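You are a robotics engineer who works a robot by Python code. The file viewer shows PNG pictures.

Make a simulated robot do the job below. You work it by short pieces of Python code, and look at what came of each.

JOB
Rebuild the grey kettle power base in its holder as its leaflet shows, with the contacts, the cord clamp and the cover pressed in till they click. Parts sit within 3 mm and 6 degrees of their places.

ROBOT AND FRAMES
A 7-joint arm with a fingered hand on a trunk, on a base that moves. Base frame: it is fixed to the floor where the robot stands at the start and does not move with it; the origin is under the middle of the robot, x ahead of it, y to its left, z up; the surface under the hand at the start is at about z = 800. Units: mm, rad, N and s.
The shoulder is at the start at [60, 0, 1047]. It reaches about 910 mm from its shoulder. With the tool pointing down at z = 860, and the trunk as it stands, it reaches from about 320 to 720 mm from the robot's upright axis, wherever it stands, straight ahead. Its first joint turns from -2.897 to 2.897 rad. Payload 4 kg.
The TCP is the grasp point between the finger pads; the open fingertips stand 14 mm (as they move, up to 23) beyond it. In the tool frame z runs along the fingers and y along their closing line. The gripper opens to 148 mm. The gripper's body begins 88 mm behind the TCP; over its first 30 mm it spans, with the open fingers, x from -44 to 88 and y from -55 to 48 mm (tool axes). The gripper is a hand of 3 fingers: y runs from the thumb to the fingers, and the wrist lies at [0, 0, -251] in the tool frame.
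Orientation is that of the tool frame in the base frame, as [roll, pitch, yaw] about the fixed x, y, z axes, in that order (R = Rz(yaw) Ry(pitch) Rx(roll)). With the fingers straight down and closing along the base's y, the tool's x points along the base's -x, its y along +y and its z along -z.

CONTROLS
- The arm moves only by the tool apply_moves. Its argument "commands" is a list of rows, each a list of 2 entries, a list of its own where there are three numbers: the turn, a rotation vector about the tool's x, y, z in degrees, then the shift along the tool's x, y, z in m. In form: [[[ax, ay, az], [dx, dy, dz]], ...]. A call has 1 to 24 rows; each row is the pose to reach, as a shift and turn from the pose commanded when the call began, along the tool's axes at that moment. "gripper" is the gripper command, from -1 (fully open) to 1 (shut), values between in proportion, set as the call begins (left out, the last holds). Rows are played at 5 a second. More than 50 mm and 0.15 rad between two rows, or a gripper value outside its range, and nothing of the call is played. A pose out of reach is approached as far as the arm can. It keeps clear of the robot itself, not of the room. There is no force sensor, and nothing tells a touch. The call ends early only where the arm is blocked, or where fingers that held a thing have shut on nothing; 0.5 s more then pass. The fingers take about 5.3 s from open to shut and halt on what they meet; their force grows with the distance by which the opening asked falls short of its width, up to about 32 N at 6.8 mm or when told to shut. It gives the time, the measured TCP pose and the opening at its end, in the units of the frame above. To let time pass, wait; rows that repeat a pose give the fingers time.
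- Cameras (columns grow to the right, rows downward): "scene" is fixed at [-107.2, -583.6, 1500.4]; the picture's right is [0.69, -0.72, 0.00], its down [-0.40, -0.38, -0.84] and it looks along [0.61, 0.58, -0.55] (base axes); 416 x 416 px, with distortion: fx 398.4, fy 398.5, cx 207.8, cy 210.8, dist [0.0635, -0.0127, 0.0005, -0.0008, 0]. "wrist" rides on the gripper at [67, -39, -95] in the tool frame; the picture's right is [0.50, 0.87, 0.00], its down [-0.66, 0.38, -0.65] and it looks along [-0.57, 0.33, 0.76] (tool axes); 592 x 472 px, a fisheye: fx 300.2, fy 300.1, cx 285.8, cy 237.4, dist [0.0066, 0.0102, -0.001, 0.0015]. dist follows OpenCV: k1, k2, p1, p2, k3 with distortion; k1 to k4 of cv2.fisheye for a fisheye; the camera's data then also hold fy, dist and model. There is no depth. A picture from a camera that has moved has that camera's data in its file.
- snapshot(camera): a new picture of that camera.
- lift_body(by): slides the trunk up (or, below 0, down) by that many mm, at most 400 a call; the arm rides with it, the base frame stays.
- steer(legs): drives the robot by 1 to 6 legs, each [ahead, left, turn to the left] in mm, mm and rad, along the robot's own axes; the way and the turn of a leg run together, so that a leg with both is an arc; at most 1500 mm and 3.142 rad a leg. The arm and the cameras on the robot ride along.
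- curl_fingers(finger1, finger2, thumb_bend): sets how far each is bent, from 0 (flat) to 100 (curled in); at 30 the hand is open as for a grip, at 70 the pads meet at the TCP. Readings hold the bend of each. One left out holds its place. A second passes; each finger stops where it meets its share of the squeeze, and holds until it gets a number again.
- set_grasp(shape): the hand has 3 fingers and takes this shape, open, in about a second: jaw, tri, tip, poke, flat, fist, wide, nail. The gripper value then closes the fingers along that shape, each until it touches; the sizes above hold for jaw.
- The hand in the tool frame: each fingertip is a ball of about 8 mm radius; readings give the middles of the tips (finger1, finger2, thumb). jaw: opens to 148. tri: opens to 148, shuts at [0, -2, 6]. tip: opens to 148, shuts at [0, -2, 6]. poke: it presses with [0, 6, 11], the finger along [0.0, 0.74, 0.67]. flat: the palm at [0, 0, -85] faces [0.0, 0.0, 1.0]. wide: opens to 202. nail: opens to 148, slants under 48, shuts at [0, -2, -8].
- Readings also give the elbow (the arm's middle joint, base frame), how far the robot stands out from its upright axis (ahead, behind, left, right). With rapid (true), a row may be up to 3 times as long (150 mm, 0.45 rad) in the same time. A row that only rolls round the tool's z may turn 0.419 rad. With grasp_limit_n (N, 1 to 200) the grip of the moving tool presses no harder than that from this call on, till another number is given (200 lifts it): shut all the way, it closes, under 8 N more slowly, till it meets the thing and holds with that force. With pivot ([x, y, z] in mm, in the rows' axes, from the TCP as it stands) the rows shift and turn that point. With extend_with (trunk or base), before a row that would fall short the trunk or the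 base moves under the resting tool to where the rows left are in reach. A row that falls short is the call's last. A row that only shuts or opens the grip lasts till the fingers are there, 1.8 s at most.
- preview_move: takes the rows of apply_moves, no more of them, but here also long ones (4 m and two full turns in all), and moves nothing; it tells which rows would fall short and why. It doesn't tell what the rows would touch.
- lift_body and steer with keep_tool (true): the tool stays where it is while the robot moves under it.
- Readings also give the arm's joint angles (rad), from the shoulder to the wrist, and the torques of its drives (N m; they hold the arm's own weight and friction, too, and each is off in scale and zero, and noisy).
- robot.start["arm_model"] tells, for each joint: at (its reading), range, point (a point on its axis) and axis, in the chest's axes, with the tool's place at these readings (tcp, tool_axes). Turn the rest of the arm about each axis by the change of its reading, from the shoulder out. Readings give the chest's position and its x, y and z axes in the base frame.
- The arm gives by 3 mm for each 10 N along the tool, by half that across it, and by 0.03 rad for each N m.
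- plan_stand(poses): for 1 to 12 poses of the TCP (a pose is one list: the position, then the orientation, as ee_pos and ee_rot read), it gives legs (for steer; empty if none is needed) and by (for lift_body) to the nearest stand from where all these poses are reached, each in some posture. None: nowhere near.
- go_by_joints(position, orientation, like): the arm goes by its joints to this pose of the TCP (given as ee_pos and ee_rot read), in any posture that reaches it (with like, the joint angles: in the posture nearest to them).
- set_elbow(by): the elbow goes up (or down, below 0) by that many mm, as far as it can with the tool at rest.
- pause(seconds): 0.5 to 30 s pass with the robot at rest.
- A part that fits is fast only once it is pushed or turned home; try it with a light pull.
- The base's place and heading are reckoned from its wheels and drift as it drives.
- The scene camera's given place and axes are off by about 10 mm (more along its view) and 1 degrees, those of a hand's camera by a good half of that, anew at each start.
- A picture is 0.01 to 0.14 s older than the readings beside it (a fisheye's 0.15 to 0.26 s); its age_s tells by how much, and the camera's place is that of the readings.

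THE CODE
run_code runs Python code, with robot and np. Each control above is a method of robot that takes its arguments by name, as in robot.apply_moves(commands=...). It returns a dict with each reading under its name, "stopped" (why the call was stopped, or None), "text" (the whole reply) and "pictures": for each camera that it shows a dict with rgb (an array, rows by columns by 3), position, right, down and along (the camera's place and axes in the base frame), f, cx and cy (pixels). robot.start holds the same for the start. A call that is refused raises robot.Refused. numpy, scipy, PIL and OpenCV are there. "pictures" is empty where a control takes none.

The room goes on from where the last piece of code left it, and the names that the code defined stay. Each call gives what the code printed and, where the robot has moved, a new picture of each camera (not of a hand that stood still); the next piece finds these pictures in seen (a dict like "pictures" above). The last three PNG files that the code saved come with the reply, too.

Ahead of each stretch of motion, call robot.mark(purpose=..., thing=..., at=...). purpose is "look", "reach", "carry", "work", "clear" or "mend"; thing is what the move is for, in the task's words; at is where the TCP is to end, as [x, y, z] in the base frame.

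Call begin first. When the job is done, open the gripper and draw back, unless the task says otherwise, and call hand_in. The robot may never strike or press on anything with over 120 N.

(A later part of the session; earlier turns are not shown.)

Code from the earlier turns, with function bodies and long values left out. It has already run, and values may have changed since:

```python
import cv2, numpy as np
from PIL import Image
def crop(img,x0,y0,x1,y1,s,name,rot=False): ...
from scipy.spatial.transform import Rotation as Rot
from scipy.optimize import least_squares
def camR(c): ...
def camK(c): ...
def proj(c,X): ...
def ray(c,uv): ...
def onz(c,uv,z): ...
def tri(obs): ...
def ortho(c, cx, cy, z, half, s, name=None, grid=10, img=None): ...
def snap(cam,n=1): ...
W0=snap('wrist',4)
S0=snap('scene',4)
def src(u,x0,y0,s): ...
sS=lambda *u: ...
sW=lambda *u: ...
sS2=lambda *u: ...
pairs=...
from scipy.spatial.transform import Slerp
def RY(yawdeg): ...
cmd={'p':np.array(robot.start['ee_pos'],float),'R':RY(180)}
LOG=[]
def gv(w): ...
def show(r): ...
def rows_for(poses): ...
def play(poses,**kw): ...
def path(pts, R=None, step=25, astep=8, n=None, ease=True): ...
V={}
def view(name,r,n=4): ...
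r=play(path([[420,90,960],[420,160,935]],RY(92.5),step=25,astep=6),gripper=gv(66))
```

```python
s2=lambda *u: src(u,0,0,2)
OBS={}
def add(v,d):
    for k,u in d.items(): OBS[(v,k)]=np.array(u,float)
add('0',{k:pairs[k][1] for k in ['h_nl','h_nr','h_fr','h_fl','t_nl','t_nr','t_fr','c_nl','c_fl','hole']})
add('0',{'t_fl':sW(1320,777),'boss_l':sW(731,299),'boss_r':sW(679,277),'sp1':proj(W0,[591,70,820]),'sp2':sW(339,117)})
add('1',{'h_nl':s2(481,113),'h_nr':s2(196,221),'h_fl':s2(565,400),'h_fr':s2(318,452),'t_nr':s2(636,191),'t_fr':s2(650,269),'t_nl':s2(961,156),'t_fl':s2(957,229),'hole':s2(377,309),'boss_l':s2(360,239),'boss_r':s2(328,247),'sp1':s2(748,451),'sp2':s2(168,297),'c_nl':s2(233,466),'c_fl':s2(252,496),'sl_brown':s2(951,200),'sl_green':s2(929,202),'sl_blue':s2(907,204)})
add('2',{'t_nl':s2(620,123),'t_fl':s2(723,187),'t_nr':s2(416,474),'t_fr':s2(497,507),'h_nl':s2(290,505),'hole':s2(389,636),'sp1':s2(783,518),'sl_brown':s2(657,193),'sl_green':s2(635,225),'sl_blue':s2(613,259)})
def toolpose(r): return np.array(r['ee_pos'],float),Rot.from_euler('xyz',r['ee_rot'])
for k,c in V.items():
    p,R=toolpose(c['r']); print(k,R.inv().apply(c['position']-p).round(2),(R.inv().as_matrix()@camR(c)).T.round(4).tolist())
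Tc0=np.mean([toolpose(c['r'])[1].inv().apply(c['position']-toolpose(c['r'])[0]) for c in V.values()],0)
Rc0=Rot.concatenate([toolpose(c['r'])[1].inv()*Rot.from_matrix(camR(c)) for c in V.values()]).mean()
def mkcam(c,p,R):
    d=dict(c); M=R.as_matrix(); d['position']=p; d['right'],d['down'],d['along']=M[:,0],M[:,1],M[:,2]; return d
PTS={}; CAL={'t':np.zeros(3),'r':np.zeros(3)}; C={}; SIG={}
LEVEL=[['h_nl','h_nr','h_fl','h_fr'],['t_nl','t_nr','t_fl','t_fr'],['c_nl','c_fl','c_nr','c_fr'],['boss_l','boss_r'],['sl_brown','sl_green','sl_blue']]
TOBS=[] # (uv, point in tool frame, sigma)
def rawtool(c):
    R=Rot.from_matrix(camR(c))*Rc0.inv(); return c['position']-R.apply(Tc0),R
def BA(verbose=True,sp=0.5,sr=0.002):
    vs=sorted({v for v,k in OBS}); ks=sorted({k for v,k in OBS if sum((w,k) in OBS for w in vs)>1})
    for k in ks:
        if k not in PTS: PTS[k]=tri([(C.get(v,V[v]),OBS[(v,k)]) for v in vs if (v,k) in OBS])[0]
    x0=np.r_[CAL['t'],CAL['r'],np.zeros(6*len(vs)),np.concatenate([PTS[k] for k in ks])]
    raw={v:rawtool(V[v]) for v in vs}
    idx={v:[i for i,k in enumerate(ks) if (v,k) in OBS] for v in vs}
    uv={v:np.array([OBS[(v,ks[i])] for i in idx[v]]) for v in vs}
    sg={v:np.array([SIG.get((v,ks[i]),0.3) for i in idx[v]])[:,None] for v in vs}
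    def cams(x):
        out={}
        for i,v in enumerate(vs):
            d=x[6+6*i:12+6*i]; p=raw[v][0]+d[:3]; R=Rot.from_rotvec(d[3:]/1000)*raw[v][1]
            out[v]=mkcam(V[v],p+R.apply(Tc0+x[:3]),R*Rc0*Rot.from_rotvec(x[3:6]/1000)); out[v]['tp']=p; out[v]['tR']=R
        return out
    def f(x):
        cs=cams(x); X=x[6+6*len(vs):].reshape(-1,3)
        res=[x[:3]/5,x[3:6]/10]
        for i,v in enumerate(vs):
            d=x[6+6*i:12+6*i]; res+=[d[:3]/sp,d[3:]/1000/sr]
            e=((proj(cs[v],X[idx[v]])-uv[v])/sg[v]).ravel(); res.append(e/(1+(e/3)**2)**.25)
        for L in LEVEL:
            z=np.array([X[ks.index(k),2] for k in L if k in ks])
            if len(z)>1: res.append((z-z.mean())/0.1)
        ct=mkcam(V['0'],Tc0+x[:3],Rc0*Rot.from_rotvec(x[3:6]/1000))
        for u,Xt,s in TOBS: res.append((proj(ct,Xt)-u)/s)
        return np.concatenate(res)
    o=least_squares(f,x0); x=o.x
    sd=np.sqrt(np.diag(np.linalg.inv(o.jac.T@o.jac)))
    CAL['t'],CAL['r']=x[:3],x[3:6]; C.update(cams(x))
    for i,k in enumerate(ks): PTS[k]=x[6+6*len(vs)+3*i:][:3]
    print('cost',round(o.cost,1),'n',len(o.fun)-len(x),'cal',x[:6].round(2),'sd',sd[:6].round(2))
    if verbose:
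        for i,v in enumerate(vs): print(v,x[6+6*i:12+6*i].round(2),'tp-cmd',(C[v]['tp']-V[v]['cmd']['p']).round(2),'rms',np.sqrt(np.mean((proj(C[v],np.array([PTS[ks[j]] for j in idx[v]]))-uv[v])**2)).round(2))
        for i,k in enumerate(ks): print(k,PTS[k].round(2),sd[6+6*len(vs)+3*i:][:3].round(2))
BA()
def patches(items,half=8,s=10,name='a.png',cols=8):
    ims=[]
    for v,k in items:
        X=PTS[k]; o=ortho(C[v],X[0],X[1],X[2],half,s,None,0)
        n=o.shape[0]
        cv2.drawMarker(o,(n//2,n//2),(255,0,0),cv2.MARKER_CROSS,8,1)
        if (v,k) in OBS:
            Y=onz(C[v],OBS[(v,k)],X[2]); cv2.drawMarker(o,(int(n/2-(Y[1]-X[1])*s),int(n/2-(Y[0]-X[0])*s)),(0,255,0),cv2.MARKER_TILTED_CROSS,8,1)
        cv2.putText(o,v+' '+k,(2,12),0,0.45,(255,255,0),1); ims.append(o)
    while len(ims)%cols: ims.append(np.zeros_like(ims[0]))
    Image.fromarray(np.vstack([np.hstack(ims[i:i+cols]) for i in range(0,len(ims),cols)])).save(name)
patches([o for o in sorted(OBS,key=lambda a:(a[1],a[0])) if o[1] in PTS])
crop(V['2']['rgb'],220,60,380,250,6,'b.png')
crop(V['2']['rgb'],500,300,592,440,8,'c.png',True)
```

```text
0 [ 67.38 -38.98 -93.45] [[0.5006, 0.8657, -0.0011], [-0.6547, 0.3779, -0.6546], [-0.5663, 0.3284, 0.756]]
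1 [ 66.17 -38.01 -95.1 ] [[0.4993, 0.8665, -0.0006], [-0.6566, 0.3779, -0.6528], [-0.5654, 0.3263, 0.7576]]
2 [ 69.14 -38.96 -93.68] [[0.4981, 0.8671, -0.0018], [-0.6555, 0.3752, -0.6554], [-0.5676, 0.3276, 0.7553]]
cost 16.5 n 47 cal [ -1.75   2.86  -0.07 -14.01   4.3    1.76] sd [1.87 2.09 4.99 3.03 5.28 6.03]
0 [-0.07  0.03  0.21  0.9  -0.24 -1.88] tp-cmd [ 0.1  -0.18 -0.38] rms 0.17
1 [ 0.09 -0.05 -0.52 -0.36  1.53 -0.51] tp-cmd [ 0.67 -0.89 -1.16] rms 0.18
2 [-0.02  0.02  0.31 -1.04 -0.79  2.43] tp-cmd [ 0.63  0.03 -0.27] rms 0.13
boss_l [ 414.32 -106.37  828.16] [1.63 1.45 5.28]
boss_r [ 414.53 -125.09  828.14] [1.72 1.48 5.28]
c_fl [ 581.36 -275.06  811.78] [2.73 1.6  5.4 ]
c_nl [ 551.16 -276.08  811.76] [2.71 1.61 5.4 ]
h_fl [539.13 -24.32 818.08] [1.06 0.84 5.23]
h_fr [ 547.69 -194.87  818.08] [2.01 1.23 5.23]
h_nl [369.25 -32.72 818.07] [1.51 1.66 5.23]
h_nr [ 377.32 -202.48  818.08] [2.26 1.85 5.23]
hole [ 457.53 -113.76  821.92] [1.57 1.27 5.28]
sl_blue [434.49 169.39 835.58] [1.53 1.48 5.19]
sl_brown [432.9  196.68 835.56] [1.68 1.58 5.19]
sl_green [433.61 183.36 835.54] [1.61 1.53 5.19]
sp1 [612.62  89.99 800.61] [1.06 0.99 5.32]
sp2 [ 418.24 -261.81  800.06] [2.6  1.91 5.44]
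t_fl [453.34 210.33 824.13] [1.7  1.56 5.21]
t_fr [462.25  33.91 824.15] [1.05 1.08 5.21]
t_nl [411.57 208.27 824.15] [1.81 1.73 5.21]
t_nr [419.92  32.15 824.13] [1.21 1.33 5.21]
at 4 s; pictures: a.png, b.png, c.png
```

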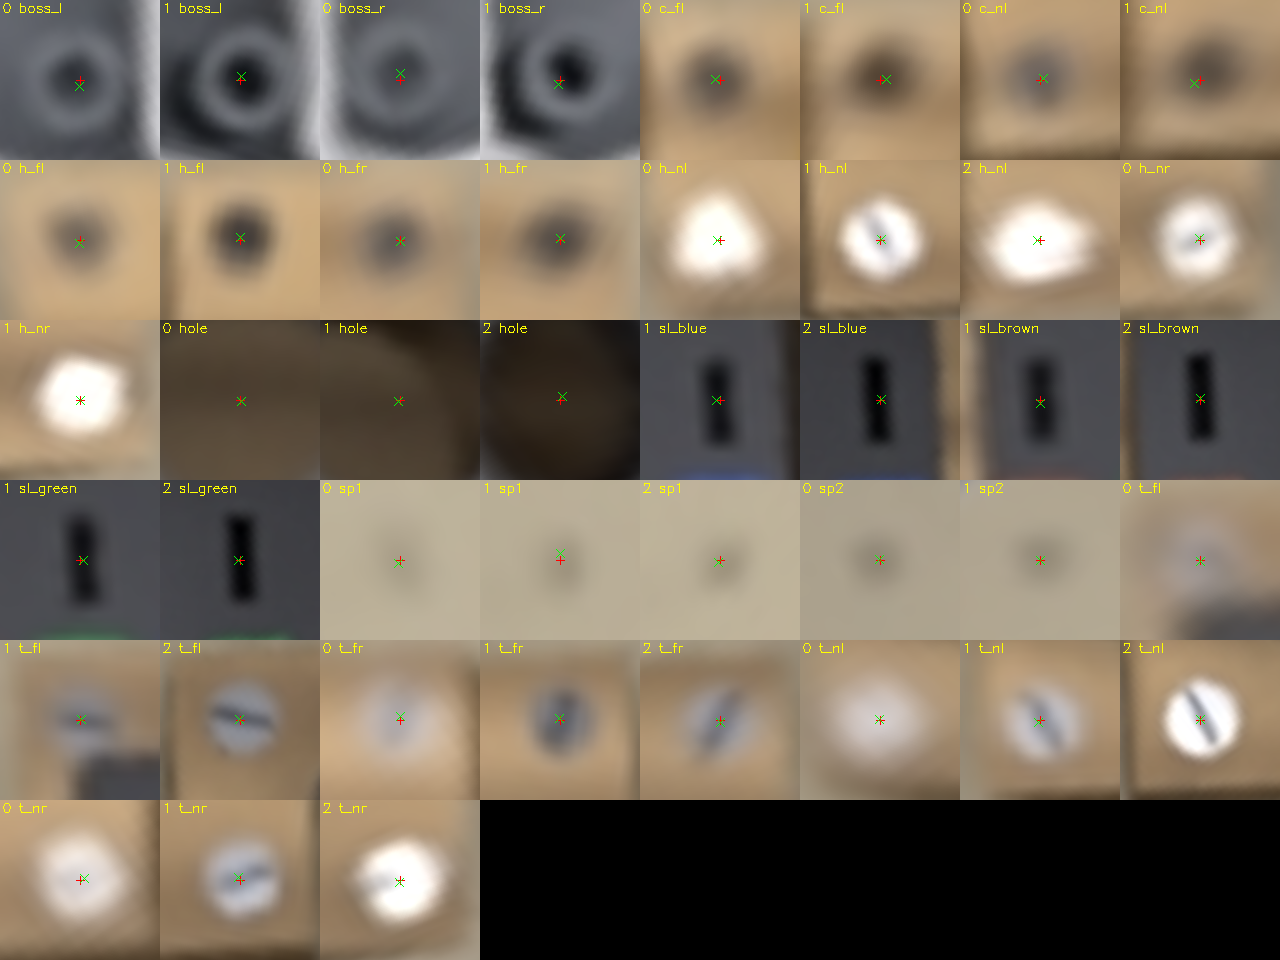

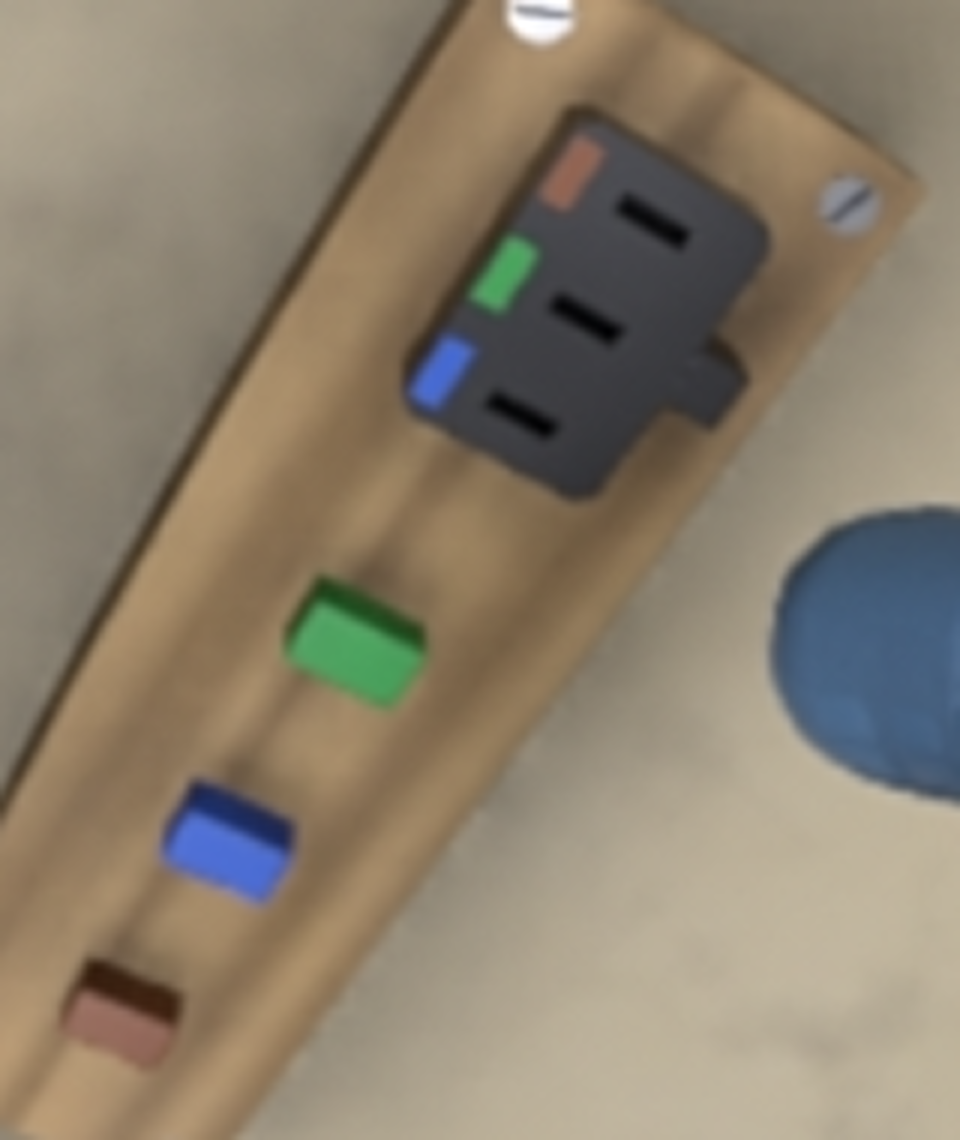

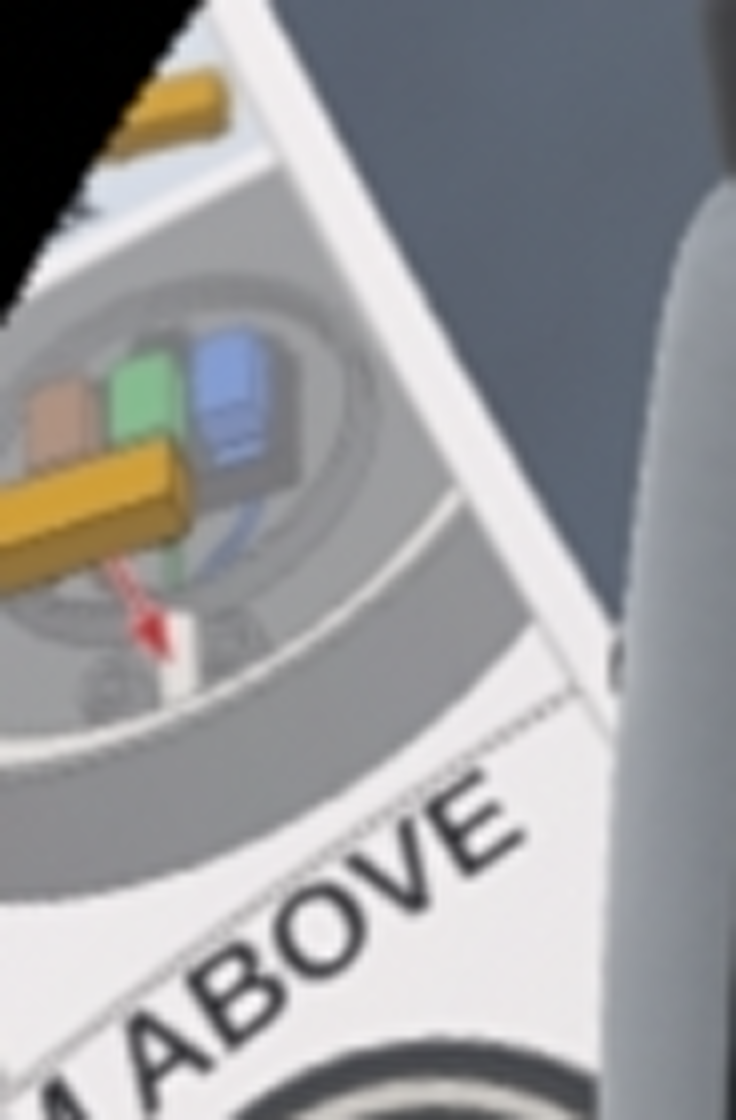

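```python
def toolcam(c=None): return mkcam(V['0'] if c is None else c,Tc0+CAL['t'],Rc0*Rot.from_rotvec(CAL['r']/1000))
def sphere_outline(c,X,rad):
    d=np.asarray(X,float)-c['position']; L=np.linalg.norm(d); d/=L
    a=np.cross(d,[0.3,0.5,1]);a/=np.linalg.norm(a);b=np.cross(d,a)
    t=np.linspace(0,2*np.pi,60)[:,None]; al=np.arcsin(rad/L)
    return c['position']+L*np.cos(al)*(np.cos(al)*d+np.sin(al)*(np.cos(t)*a+np.sin(t)*b))
def overlay(c,center,half,s,lines=(),name=None,gamma=1,dots=False):
    u=proj(c,center) if len(center)==3 else np.array(center,float)
    x0,y0=int(round(u[0]))-half,int(round(u[1]))-half
    M=np.array([[1/s,0,x0+.5/s-.5],[0,1/s,y0+.5/s-.5]])
    o=cv2.warpAffine(c['rgb'],M,(2*half*s,2*half*s),flags=cv2.INTER_CUBIC|cv2.WARP_INVERSE_MAP)
    if gamma!=1: o=(255*(o/255.)**gamma).astype(np.uint8)
    for L,col in lines:
        q=(proj(c,L)-[x0,y0]+.5)*s-.5
        if dots:
            for a in q: cv2.circle(o,(int(round(a[0])),int(round(a[1]))),1,col,-1)
        else: cv2.polylines(o,[np.round(q*16).astype(np.int32)],False,col,1,cv2.LINE_AA,4)
    cv2.putText(o,'%d %d x%d'%(x0,y0,s),(2,12),0,0.45,(255,255,0),1)
    if name: Image.fromarray(o).save(name)
    return o
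rows=[]
for v in ['0','1','2']:
    ct=toolcam(V[v]); 
    rows.append(np.hstack([overlay(ct,np.array(t),36,6,[(sphere_outline(ct,t,8),(255,0,0))],dots=True) for t in V[v]['r']['fingertips']]))
Image.fromarray(np.vstack(rows)).save('a.png')
Image.fromarray(np.hstack([ortho(C[v],435,183,835.5,30,11,None,10) for v in '12'])).save('b.png')
def enh(img,lo,hi): return np.clip((img.astype(float)-lo)/(hi-lo)*255,0,255).astype(np.uint8)
Image.fromarray(np.hstack([ortho(C[v],452,-114,824,48,7,None,10,enh(V[v]['rgb'],20,170)) for v in '01'])).save('c.png')
```

```text
at 4 s; pictures: a.png, b.png, c.png
```

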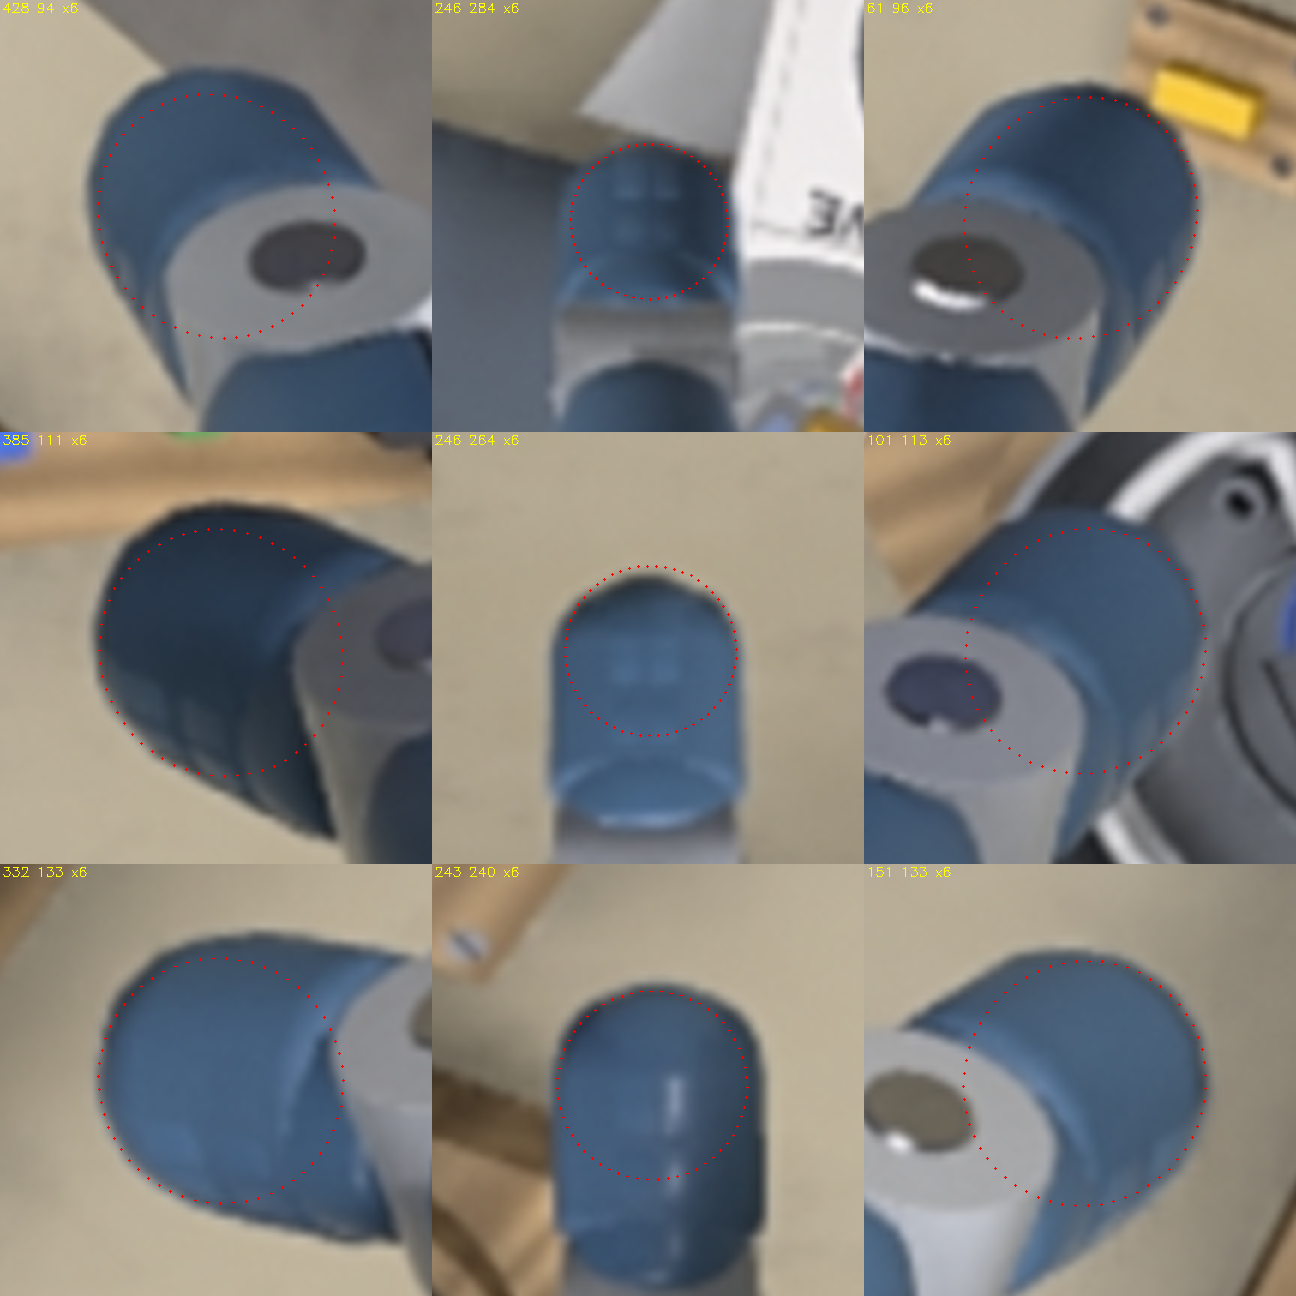

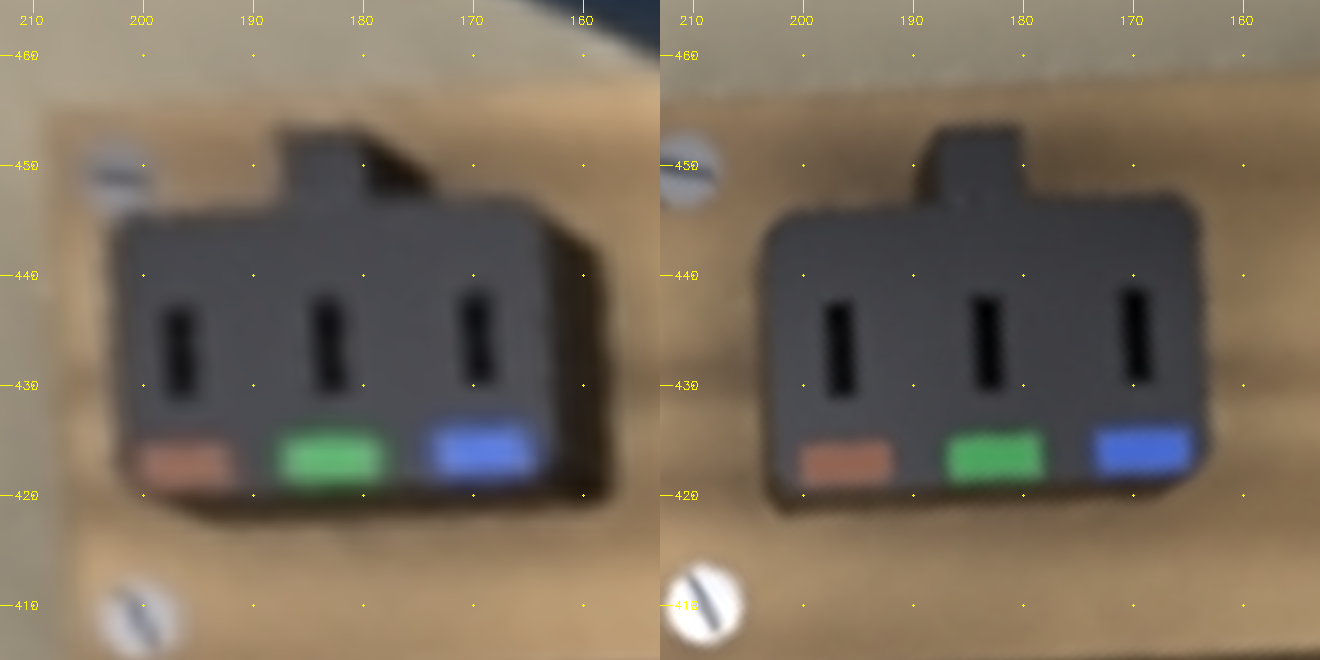

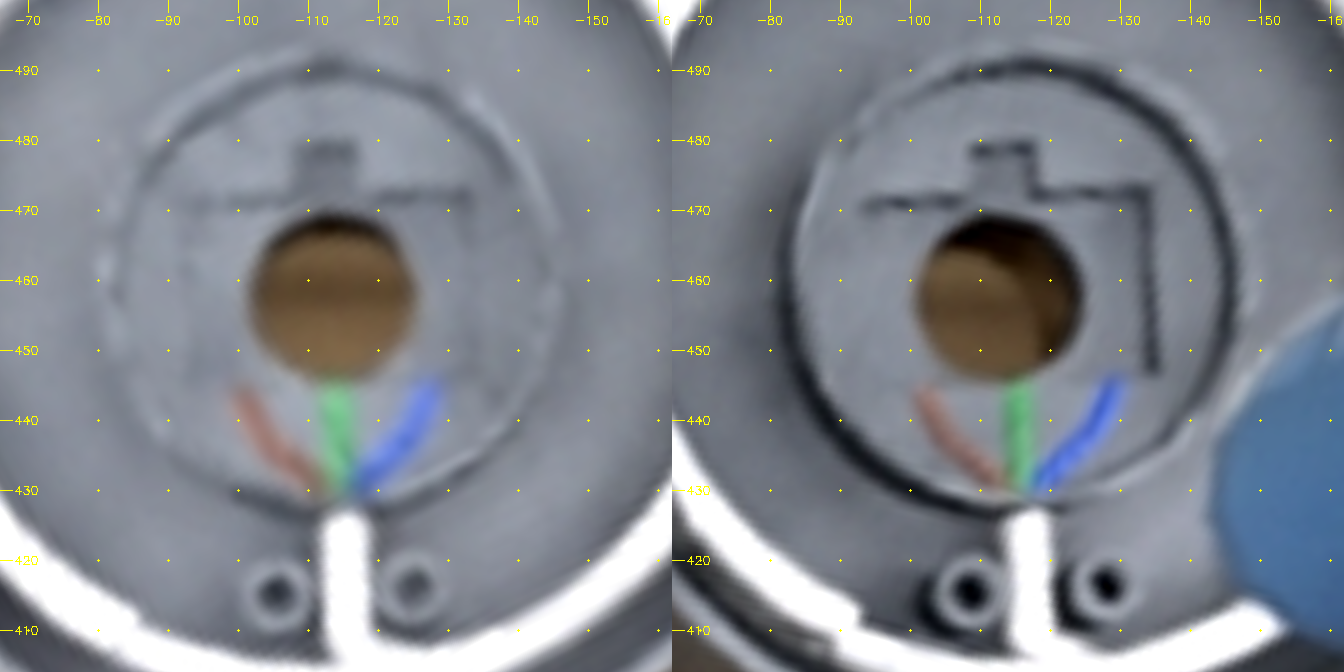

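```python
offs={'0':[(0,-19),(-2,4),(-7,-5)],'1':[(4,-18),(-4,14),(-9,-11)],'2':[(7,-10),(7,1),(-6,-2)]}
ct=toolcam()
for v in offs:
    for t,o in zip(V[v]['r']['fingertips'],offs[v]): TOBS.append((proj(ct,np.array(t))+np.array(o)/6,np.array(t),2.0))
BA()
robot.mark(purpose='reach',thing='coupler block',at=[439.4,183.5,841.5])
r=play(path([[438,182,905],[439.4,183.5,866]],RY(92.7),step=14),gripper=gv(54))
view('3',r)
crop(V['3']['rgb'],130,40,450,340,4,'a.png')
```

```text
cost 18.6 n 65 cal [ -2.56   3.68   0.47 -12.2    2.82   2.97] sd [0.48 0.52 0.59 2.7  2.5  2.82]
0 [-0.07 -0.    0.17  0.95 -0.08 -1.89] tp-cmd [ 0.09 -0.21 -0.41] rms 0.17
1 [-0.04 -0.03 -0.57 -0.7   1.54 -0.43] tp-cmd [ 0.54 -0.87 -1.21] rms 0.18
2 [ 0.11  0.03  0.4  -1.36 -0.99  2.71] tp-cmd [ 0.77  0.04 -0.18] rms 0.13
boss_l [ 414.45 -106.23  827.97] [0.87 0.7  1.28]
boss_r [ 414.63 -124.93  827.96] [0.91 0.74 1.28]
c_fl [ 581.11 -275.18  811.12] [1.57 1.4  1.81]
c_nl [ 550.97 -276.17  811.1 ] [1.49 1.38 1.81]
h_fl [539.1  -24.56 817.81] [0.85 0.68 1.1 ]
h_fr [ 547.4  -194.82  817.81] [1.21 0.96 1.1 ]
h_nl [369.59 -32.64 817.81] [0.72 0.62 1.09]
h_nr [ 377.34 -202.23  817.81] [1.11 0.95 1.09]
hole [ 457.61 -113.74  821.48] [0.85 0.75 1.34]
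sl_blue [435.04 168.88 835.45] [0.62 0.58 1.03]
sl_brown [433.5  196.12 835.43] [0.66 0.61 1.04]
sl_green [434.18 182.82 835.41] [0.64 0.59 1.03]
sp1 [612.66  89.37 800.18] [0.93 0.78 1.51]
sp2 [ 418.09 -261.61  799.75] [1.31 1.25 1.76]
t_fl [453.92 209.71 823.93] [0.7  0.65 1.06]
t_fr [462.5   33.72 823.94] [0.61 0.55 1.06]
t_nl [412.24 207.73 823.95] [0.68 0.66 1.06]
t_nr [420.27  32.03 823.93] [0.6  0.55 1.05]
t 5.5 pos [440.4, 184.0, 865.5] cmd [439.4 183.5 866. ] rot [-179.91    0.     92.7 ] w 53.4 bend [56.0, 56.0, 56.0] stopped None
   tips [[29.8, 17.4, 6.3], [-29.9, 16.5, 6.3], [0.0, -35.3, 5.9]] tq [-0.22, -13.29, 0.8, -4.56, 0.02, 0.01, -0.05]
at 6 s; pictures: scene, wrist, a.png
```

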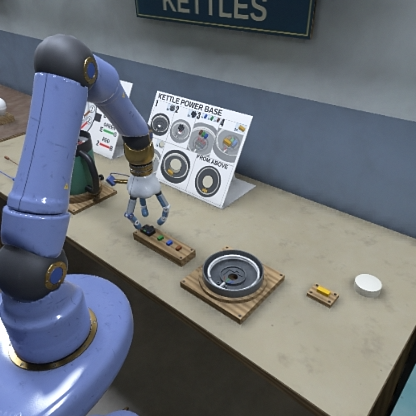

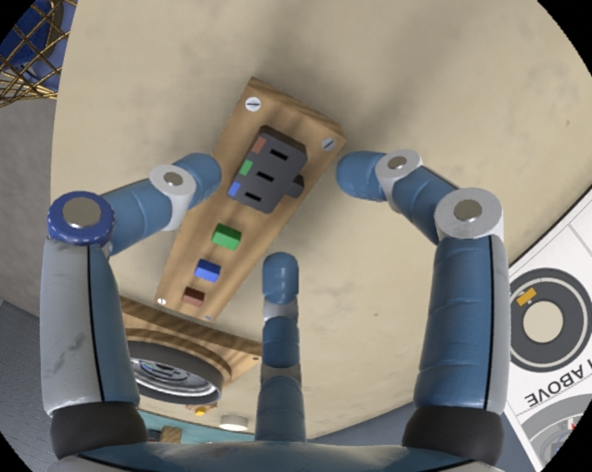

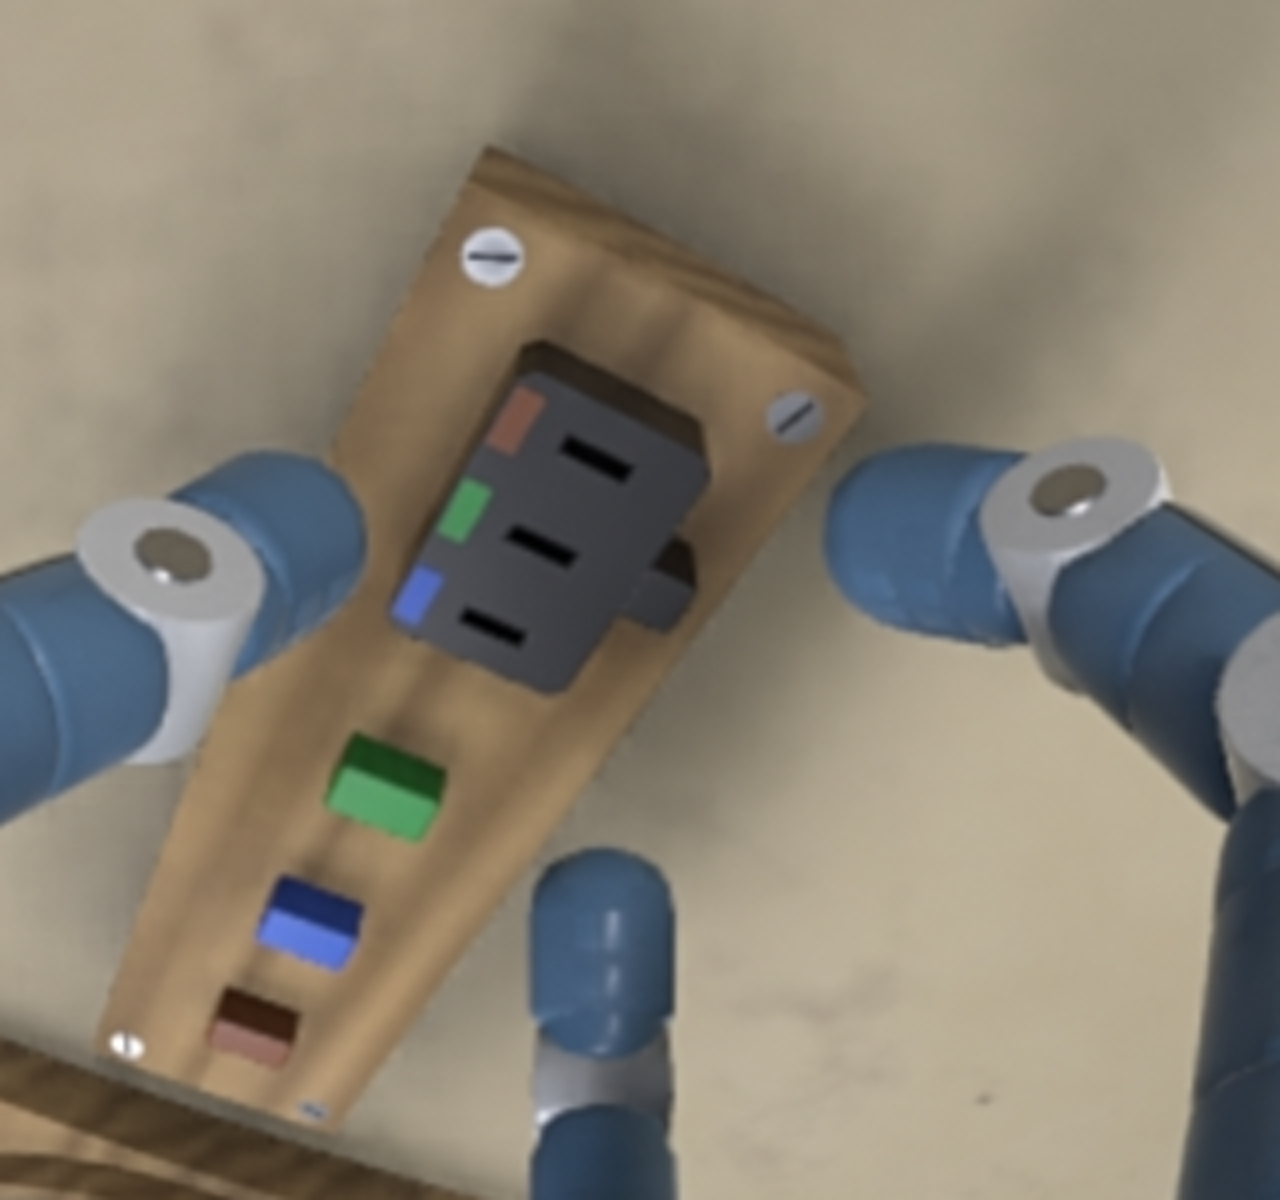

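```python
from scipy import ndimage as ndi
def guesscam(v):
    p,R=rawtool(V[v]); p=(p+np.array(V[v]['r']['ee_pos']))/2
    c=mkcam(V[v],p+R.apply(Tc0+CAL['t']),R*Rc0*Rot.from_rotvec(CAL['r']/1000)); c['tp']=p;c['tR']=R; return c
def refine(c,k,uv,z):
    X=onz(c,uv,z); s=10
    for it in range(3):
        half=16 if k=='hole' else 7
        o=ortho(c,X[0],X[1],z,half,s,None,0).astype(float); n=o.shape[0]
        g=(np.arange(n)+.5)/s-half; dy,dx=np.meshgrid(-g,-g); rr=np.hypot(dx,dy)
        if 'sl_' in k:
            f=o.mean(2); inn=(abs(dx)<3)&(abs(dy)<0.7); win=(abs(dx)<6.3)&(abs(dy)<3.3); out=win&~((abs(dx)<5.7)&(abs(dy)<2.6))
        elif k[:2] in('h_','t_','c_'):
            f=o[...,0]-o[...,2]; inn=rr<2.5; win=rr<5.6; out=win&(rr>4.9)
        elif k=='hole':
            f=(o[...,0]-o[...,2])/(o.mean(2)+20); inn=rr<9; win=rr<13.5; out=win&(rr>12.7)
        else:
            f=o.mean(2); inn=rr<1; win=rr<6; out=win&(rr>5)
        a,b=np.median(f[inn]),np.median(f[out]); w=np.clip(((f-b)/(a-b+1e-9)-0.35)/0.3,0,1)*win
        X=X+[(w*dx).sum()/w.sum(),(w*dy).sum()/w.sum(),0]
    return proj(c,X)
s3=lambda *u: src(u,130,40,4)
add('3',{'t_nl':s3(492,257),'t_fl':s3(795,416),'t_nr':s3(126,1045),'t_fr':s3(313,1110),'sp1':s3(984,1099),'sl_brown':s3(596,459),'sl_green':s3(542,546),'sl_blue':s3(492,626),'h_fl':(256.5,358)})
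C['3']=guesscam('3')
for (v,k),u in list(OBS.items()):
    if k in PTS and not k.startswith('boss') and k!='hole' and (v,k) not in [('0','t_fl'),('1','t_fl')]:
        q=refine(C[v],k,u,PTS[k][2]); 
        if np.linalg.norm(q-u)>0.4: print(v,k,(q-u).round(2))
        if np.linalg.norm(q-u)<1: OBS[(v,k)]=q; SIG[(v,k)]=0.12 if 'sl_' in k else 0.2
BA()
Image.fromarray(np.hstack([ortho(C[v],435,183,PTS['sl_green'][2],30,11,None,10) for v in '23'])).save('b.png')
Image.fromarray(np.vstack([ortho(C[v],438,97,831.5,50,12,None,10)[400:800] for v in '123'])).save('c.png')
```

```text
0 h_fr [0.41 0.05]
1 h_nr [0.09 0.58]
1 t_nr [-0.49 -0.17]
1 t_nl [-0.52 -0.18]
1 sp1 [-0.11 -0.71]
1 c_nl [-0.36  0.69]
2 t_fl [-0.12  0.54]
2 h_nl [-0.49 -0.25]
2 sp1 [-0.47  0.2 ]
2 sl_brown [0.23 0.33]
2 sl_green [0.02 0.52]
2 sl_blue [ 0.42 -0.46]
3 t_fl [-0.16  0.45]
cost 21.8 n 83 cal [ -2.47   3.64   0.33 -11.79   3.05   1.42] sd [0.43 0.47 0.57 1.92 2.13 2.28]
0 [-0.01 -0.15  0.3  -0.1   0.2  -1.49] tp-cmd [ 0.16 -0.36 -0.28] rms 0.15
1 [-0.2   0.04 -0.92 -0.65  0.93 -1.12] tp-cmd [ 0.39 -0.8  -1.55] rms 0.13
2 [-0.22  0.18 -0.08 -0.43 -0.31  4.37] tp-cmd [ 0.44  0.19 -0.66] rms 0.09
3 [ 0.43 -0.07  0.69 -0.78 -1.15 -1.07] tp-cmd [1.45 2.01 0.85] rms 0.08
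boss_l [ 414.66 -106.92  826.22] [0.77 0.61 1.13]
boss_r [ 414.86 -125.73  826.21] [0.81 0.64 1.13]
c_fl [ 581.51 -275.6   810.81] [1.3  1.05 1.29]
c_nl [ 551.8  -277.17  810.81] [1.25 1.03 1.29]
h_fl [539.98 -24.79 816.55] [0.63 0.52 0.83]
h_fr [ 547.95 -195.3   816.59] [1.   0.75 0.83]
h_nl [369.2  -33.1  816.59] [0.6  0.52 0.82]
h_nr [ 377.86 -203.27  816.58] [0.95 0.74 0.83]
hole [ 458.   -114.36  820.06] [0.77 0.63 1.06]
sl_blue [434.68 169.43 834.44] [0.46 0.44 0.72]
sl_brown [433.36 196.33 834.47] [0.49 0.46 0.72]
sl_green [433.96 182.91 834.45] [0.47 0.45 0.72]
sp1 [612.61  89.41 798.64] [0.63 0.6  0.94]
sp2 [ 418.38 -262.58  798.93] [1.12 0.95 1.28]
t_fl [453.65 209.78 822.84] [0.52 0.47 0.75]
t_fr [462.43  33.58 822.8 ] [0.49 0.43 0.75]
t_nl [411.68 207.74 822.82] [0.51 0.49 0.75]
t_nr [420.11  31.67 822.82] [0.49 0.44 0.74]
at 6 s; pictures: b.png, c.png
```

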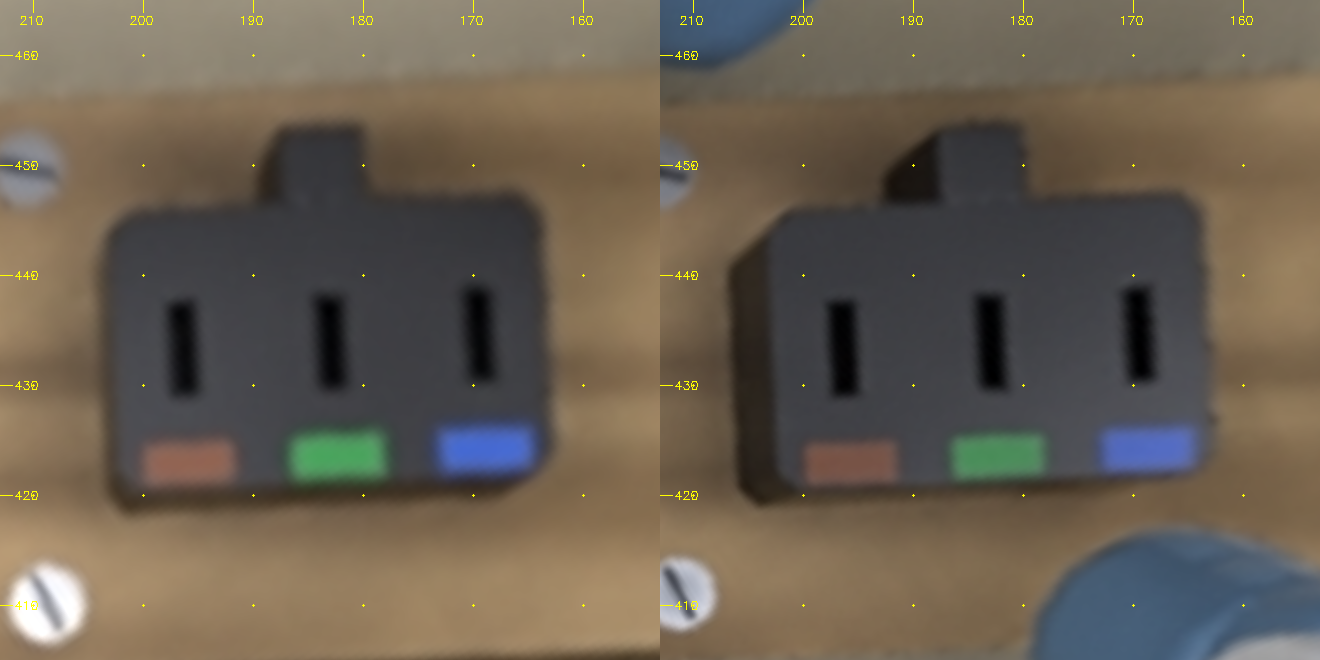

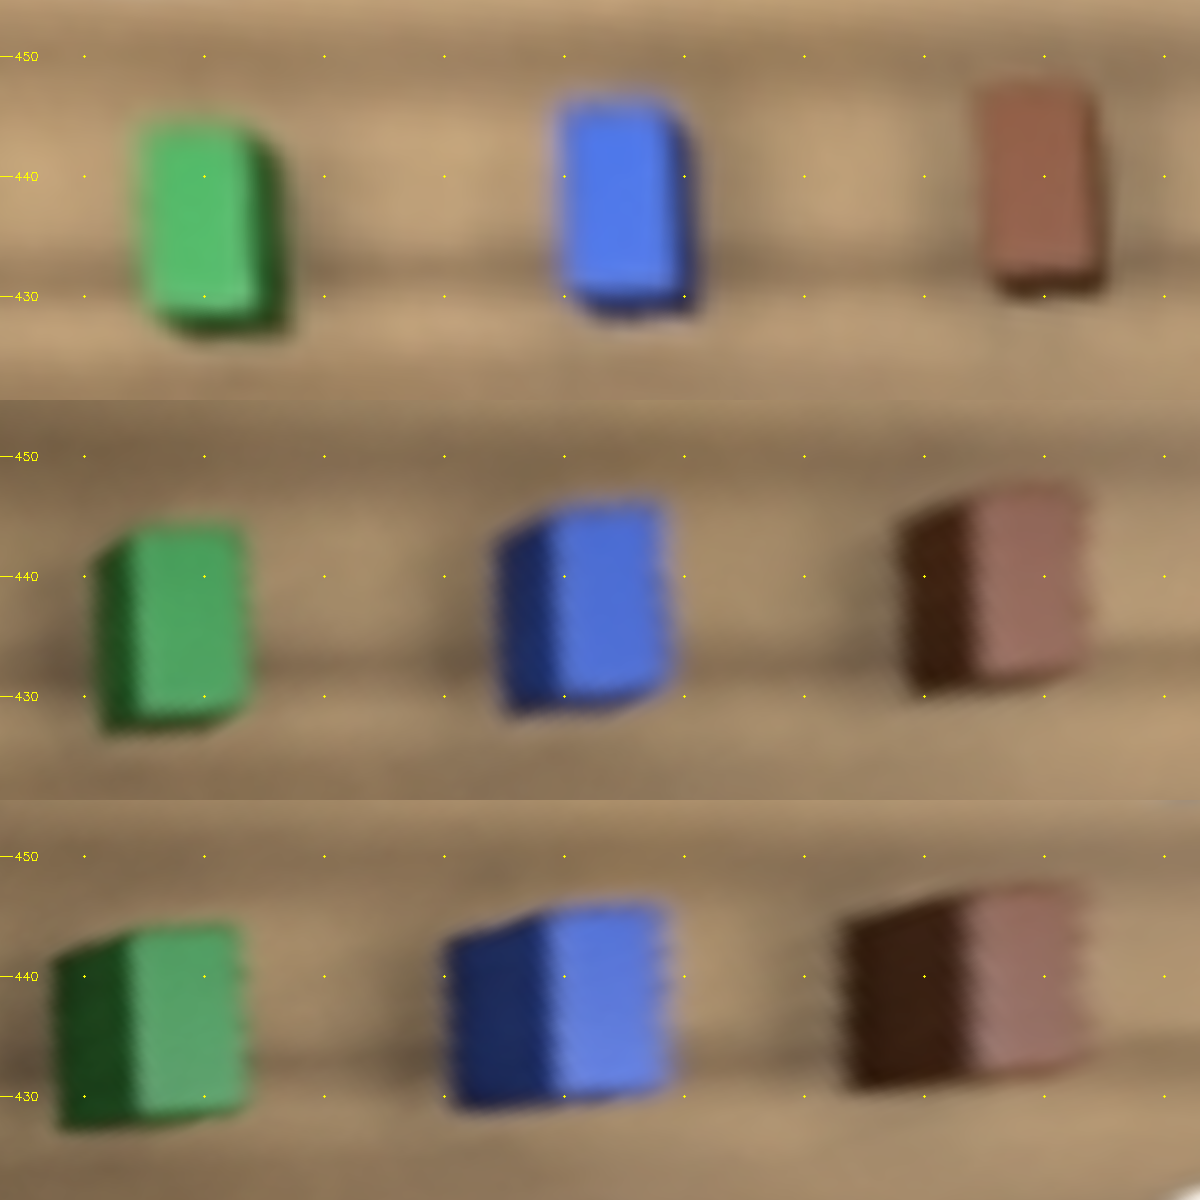

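```python
def rawcamtool(c):
    R=Rot.from_matrix(camR(c))*Rc0.inv(); return c['position']-R.apply(Tc0),R
def rawtool(c):
    p1,R1=rawcamtool(c); p2,R2=toolpose(c['r'])
    return 0.2*p1+0.8*p2, Rot.concatenate([R1,R2]).mean([0.3,0.7])
BA(sp=0.4,sr=0.0015)
for v in V:
    p1,R1=rawcamtool(V[v]); p2,R2=toolpose(V[v]['r'])
    print(v,'cam',(p1-C[v]['tp']).round(2),((R1*C[v]['tR'].inv()).as_rotvec()*1000).round(1),'ee',(p2-C[v]['tp']).round(2),((R2*C[v]['tR'].inv()).as_rotvec()*1000).round(1),'cmd',((V[v]['cmd']['R']*C[v]['tR'].inv()).as_rotvec()*1000).round(1))
def ex(a): return np.array([np.cos(np.radians(a)),np.sin(np.radians(a)),0])
def ey(a): return ex(a+90)
ez=np.array([0,0,1.])
goal=PTS['sl_green']+5.7*ex(2.8)+ez*(6.3-0.8)
err=C['3']['tp']-cmd['p']; print(goal,err)
r=play(path([goal-0.8*err],RY(92.8),step=7))
view('4',r)
```

```text
cost 28.7 n 83 cal [ -2.33   3.74   0.18 -11.17   0.99   2.39] sd [0.42 0.46 0.57 1.73 1.87 2.11]
0 [-0.19 -0.07  0.02 -0.42  1.15 -0.59] tp-cmd [-0.16 -0.11 -0.1 ] rms 0.15
1 [ 0.24 -0.37 -0.59 -1.41  0.65 -1.58] tp-cmd [-0.2  -0.85 -1.91] rms 0.13
2 [-0.46  0.28 -0.41  0.26 -0.59  3.71] tp-cmd [ 0.47 -0.84 -0.77] rms 0.1
3 [ 0.41  0.16  0.98 -1.32 -1.44 -1.34] tp-cmd [1.41 0.97 0.61] rms 0.08
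boss_l [ 413.87 -107.31  826.11] [0.7  0.56 1.08]
boss_r [ 414.04 -126.13  826.1 ] [0.74 0.59 1.08]
c_fl [ 580.32 -276.43  811.06] [1.17 0.95 1.22]
c_nl [ 550.61 -277.94  811.07] [1.12 0.93 1.22]
h_fl [539.26 -25.47 816.56] [0.54 0.46 0.77]
h_fr [ 547.01 -196.08  816.61] [0.89 0.66 0.77]
h_nl [368.57 -33.38 816.63] [0.55 0.48 0.76]
h_nr [ 376.83 -203.62  816.6 ] [0.87 0.66 0.77]
hole [ 457.21 -114.88  819.88] [0.69 0.58 0.98]
sl_blue [434.37 168.65 834.6 ] [0.41 0.4  0.66]
sl_brown [433.1  195.5  834.62] [0.44 0.41 0.67]
sl_green [433.67 182.09 834.6 ] [0.42 0.4  0.67]
sp1 [612.    88.43 798.5 ] [0.54 0.53 0.87]
sp2 [ 417.27 -263.23  798.8 ] [1.02 0.86 1.21]
t_fl [453.36 208.9  823.  ] [0.47 0.42 0.69]
t_fr [461.82  33.05 822.95] [0.43 0.39 0.69]
t_nl [411.47 206.92 823.  ] [0.46 0.45 0.69]
t_nr [419.56  31.22 822.99] [0.44 0.41 0.68]
0 cam [ 0.33 -0.1  -0.49] [ 0.5 -1.5  1.6] ee [0.16 0.11 0.1 ] [ 0.4 -1.   0.1] cmd [ 0.8 -0.   0.7]
1 cam [0.78 0.02 1.28] [1.3 0.8 1.5] ee [-0.5   0.45  0.41] [ 1.5 -1.3  1.6] cmd [ 3.6 -4.3  4.1]
2 cam [0.18 0.85 0.19] [-0.9 -0.4 -4.7] ee [ 0.53 -0.56  0.47] [ 0.   1.  -3.3] cmd [ 2.1 -0.5 -4.9]
3 cam [-0.39  1.11 -0.45] [0.6 0.9 0.4] ee [-0.41 -0.47 -1.11] [1.6 1.7 1.7] cmd [1.7 0.1 1.7]
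[439.36403981 182.37282059 840.10353819] [1.41356141 0.97248942 0.61293683]
t 6.8 pos [440.1, 181.9, 839.4] cmd [438.2 181.6 839.6] rot [179.97   0.    92.59] w 53.4 bend [56.0, 56.0, 56.0] stopped None
   tips [[29.8, 17.4, 6.3], [-29.9, 16.5, 6.3], [0.0, -35.3, 5.9]] tq [-0.92, -12.91, 0.75, -4.63, -0.06, 0.07, -0.03]
at 7 s; pictures: scene, wrist
```

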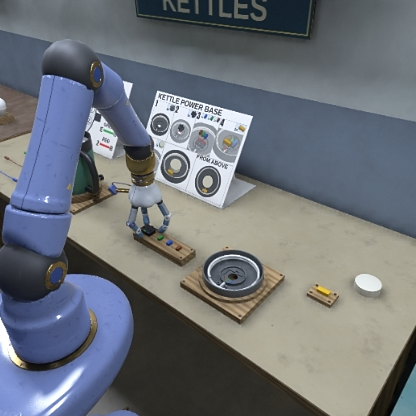

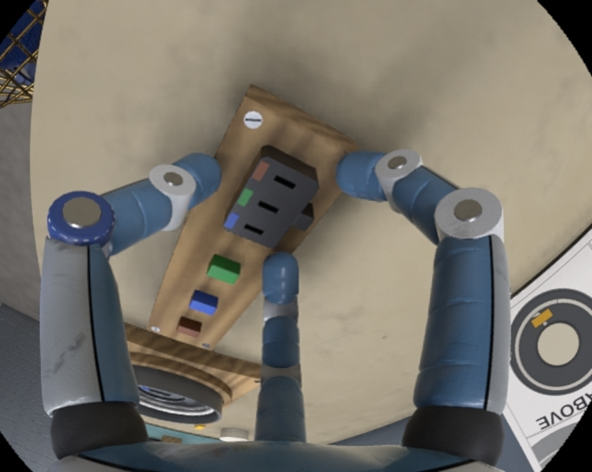

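```python
def pnp(v,obs,sp=0.6,sr=0.002,verbose=True,sig=None):
    p0,R0=rawtool(V[v]); ks=list(obs); X=np.array([PTS[k] for k in ks]); U=np.array([obs[k] for k in ks])
    sg=np.array([0.12 if 'sl_' in k else 0.2 for k in ks])[:,None]
    def cam(x):
        p=p0+x[:3];R=Rot.from_rotvec(x[3:]/1000)*R0
        c=mkcam(V[v],p+R.apply(Tc0+CAL['t']),R*Rc0*Rot.from_rotvec(CAL['r']/1000)); c['tp']=p;c['tR']=R; return c
    def f(x):
        e=((proj(cam(x),X)-U)/sg).ravel()
        return np.r_[x[:3]/sp,x[3:]/1000/sr,e/(1+(e/3)**2)**.35]
    o=least_squares(f,np.zeros(6)); C[v]=c=cam(o.x)
    if verbose: print('view',v,'tool',c['tp'].round(2),c['tR'].as_euler('xyz',degrees=True).round(2),'tp-cmd',(c['tp']-V[v]['cmd']['p']).round(2),'d',o.x.round(1),{k:np.linalg.norm(e).round(2).item() for k,e in zip(ks,proj(c,X)-U)})
    return c
def locate(v,ks,keep=True):
    C[v]=guesscam(v)
    for it in range(2):
        obs={k:refine(C[v],k,proj(C[v],PTS[k]),PTS[k][2]) for k in ks}
        obs={k:u for k,u in obs.items() if np.all(np.isfinite(u))}
        pnp(v,obs,verbose=it==1)
    if keep:
        for k,u in obs.items():
            if np.linalg.norm(proj(C[v],PTS[k])-u)<0.8: OBS[(v,k)]=u; SIG[(v,k)]=0.12 if 'sl_' in k else 0.2
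    return C[v]
c=locate('4',['t_nl','t_nr','t_fr','sl_brown','sl_green','sl_blue','sp1'])
d=c['tp']-goal; print(d)
def hold(n,**kw): return play([(cmd['p'],cmd['R'])]*n,**kw)
if np.abs(d).max()<1.3:
    r=hold(1,gripper=1,grasp_limit_n=10)
    view('5',r)
    crop(V['5']['rgb'],130,40,450,340,4,'a.png')
```

```text
view 4 tool [439.34 181.72 839.19] [ 1.7994e+02 -2.0000e-02  9.2560e+01] tp-cmd [ 1.1   0.12 -0.42] d [-0.5 -0.2 -0.5  0.4 -0.8 -0.4] {'t_nl': 0.11, 't_nr': 0.04, 't_fr': 0.14, 'sl_brown': 0.11, 'sl_green': 0.05, 'sl_blue': 0.06, 'sp1': 0.11}
[-0.02599666 -0.65578786 -0.91433861]
t 8.5 pos [439.5, 180.6, 840.2] cmd [438.2 181.6 839.6] rot [-1.7991e+02  1.1000e-01  9.2590e+01] w 34.4 bend [64.0, 63.0, 60.0] stopped None
   tips [[16.7, 12.3, 4.3], [-18.1, 12.3, 4.3], [0.4, -23.9, 5.1]] tq [-1.49, -13.21, 2.05, -4.61, 0.41, -0.09, -0.06]
at 8 s; pictures: scene, wrist, a.png
```

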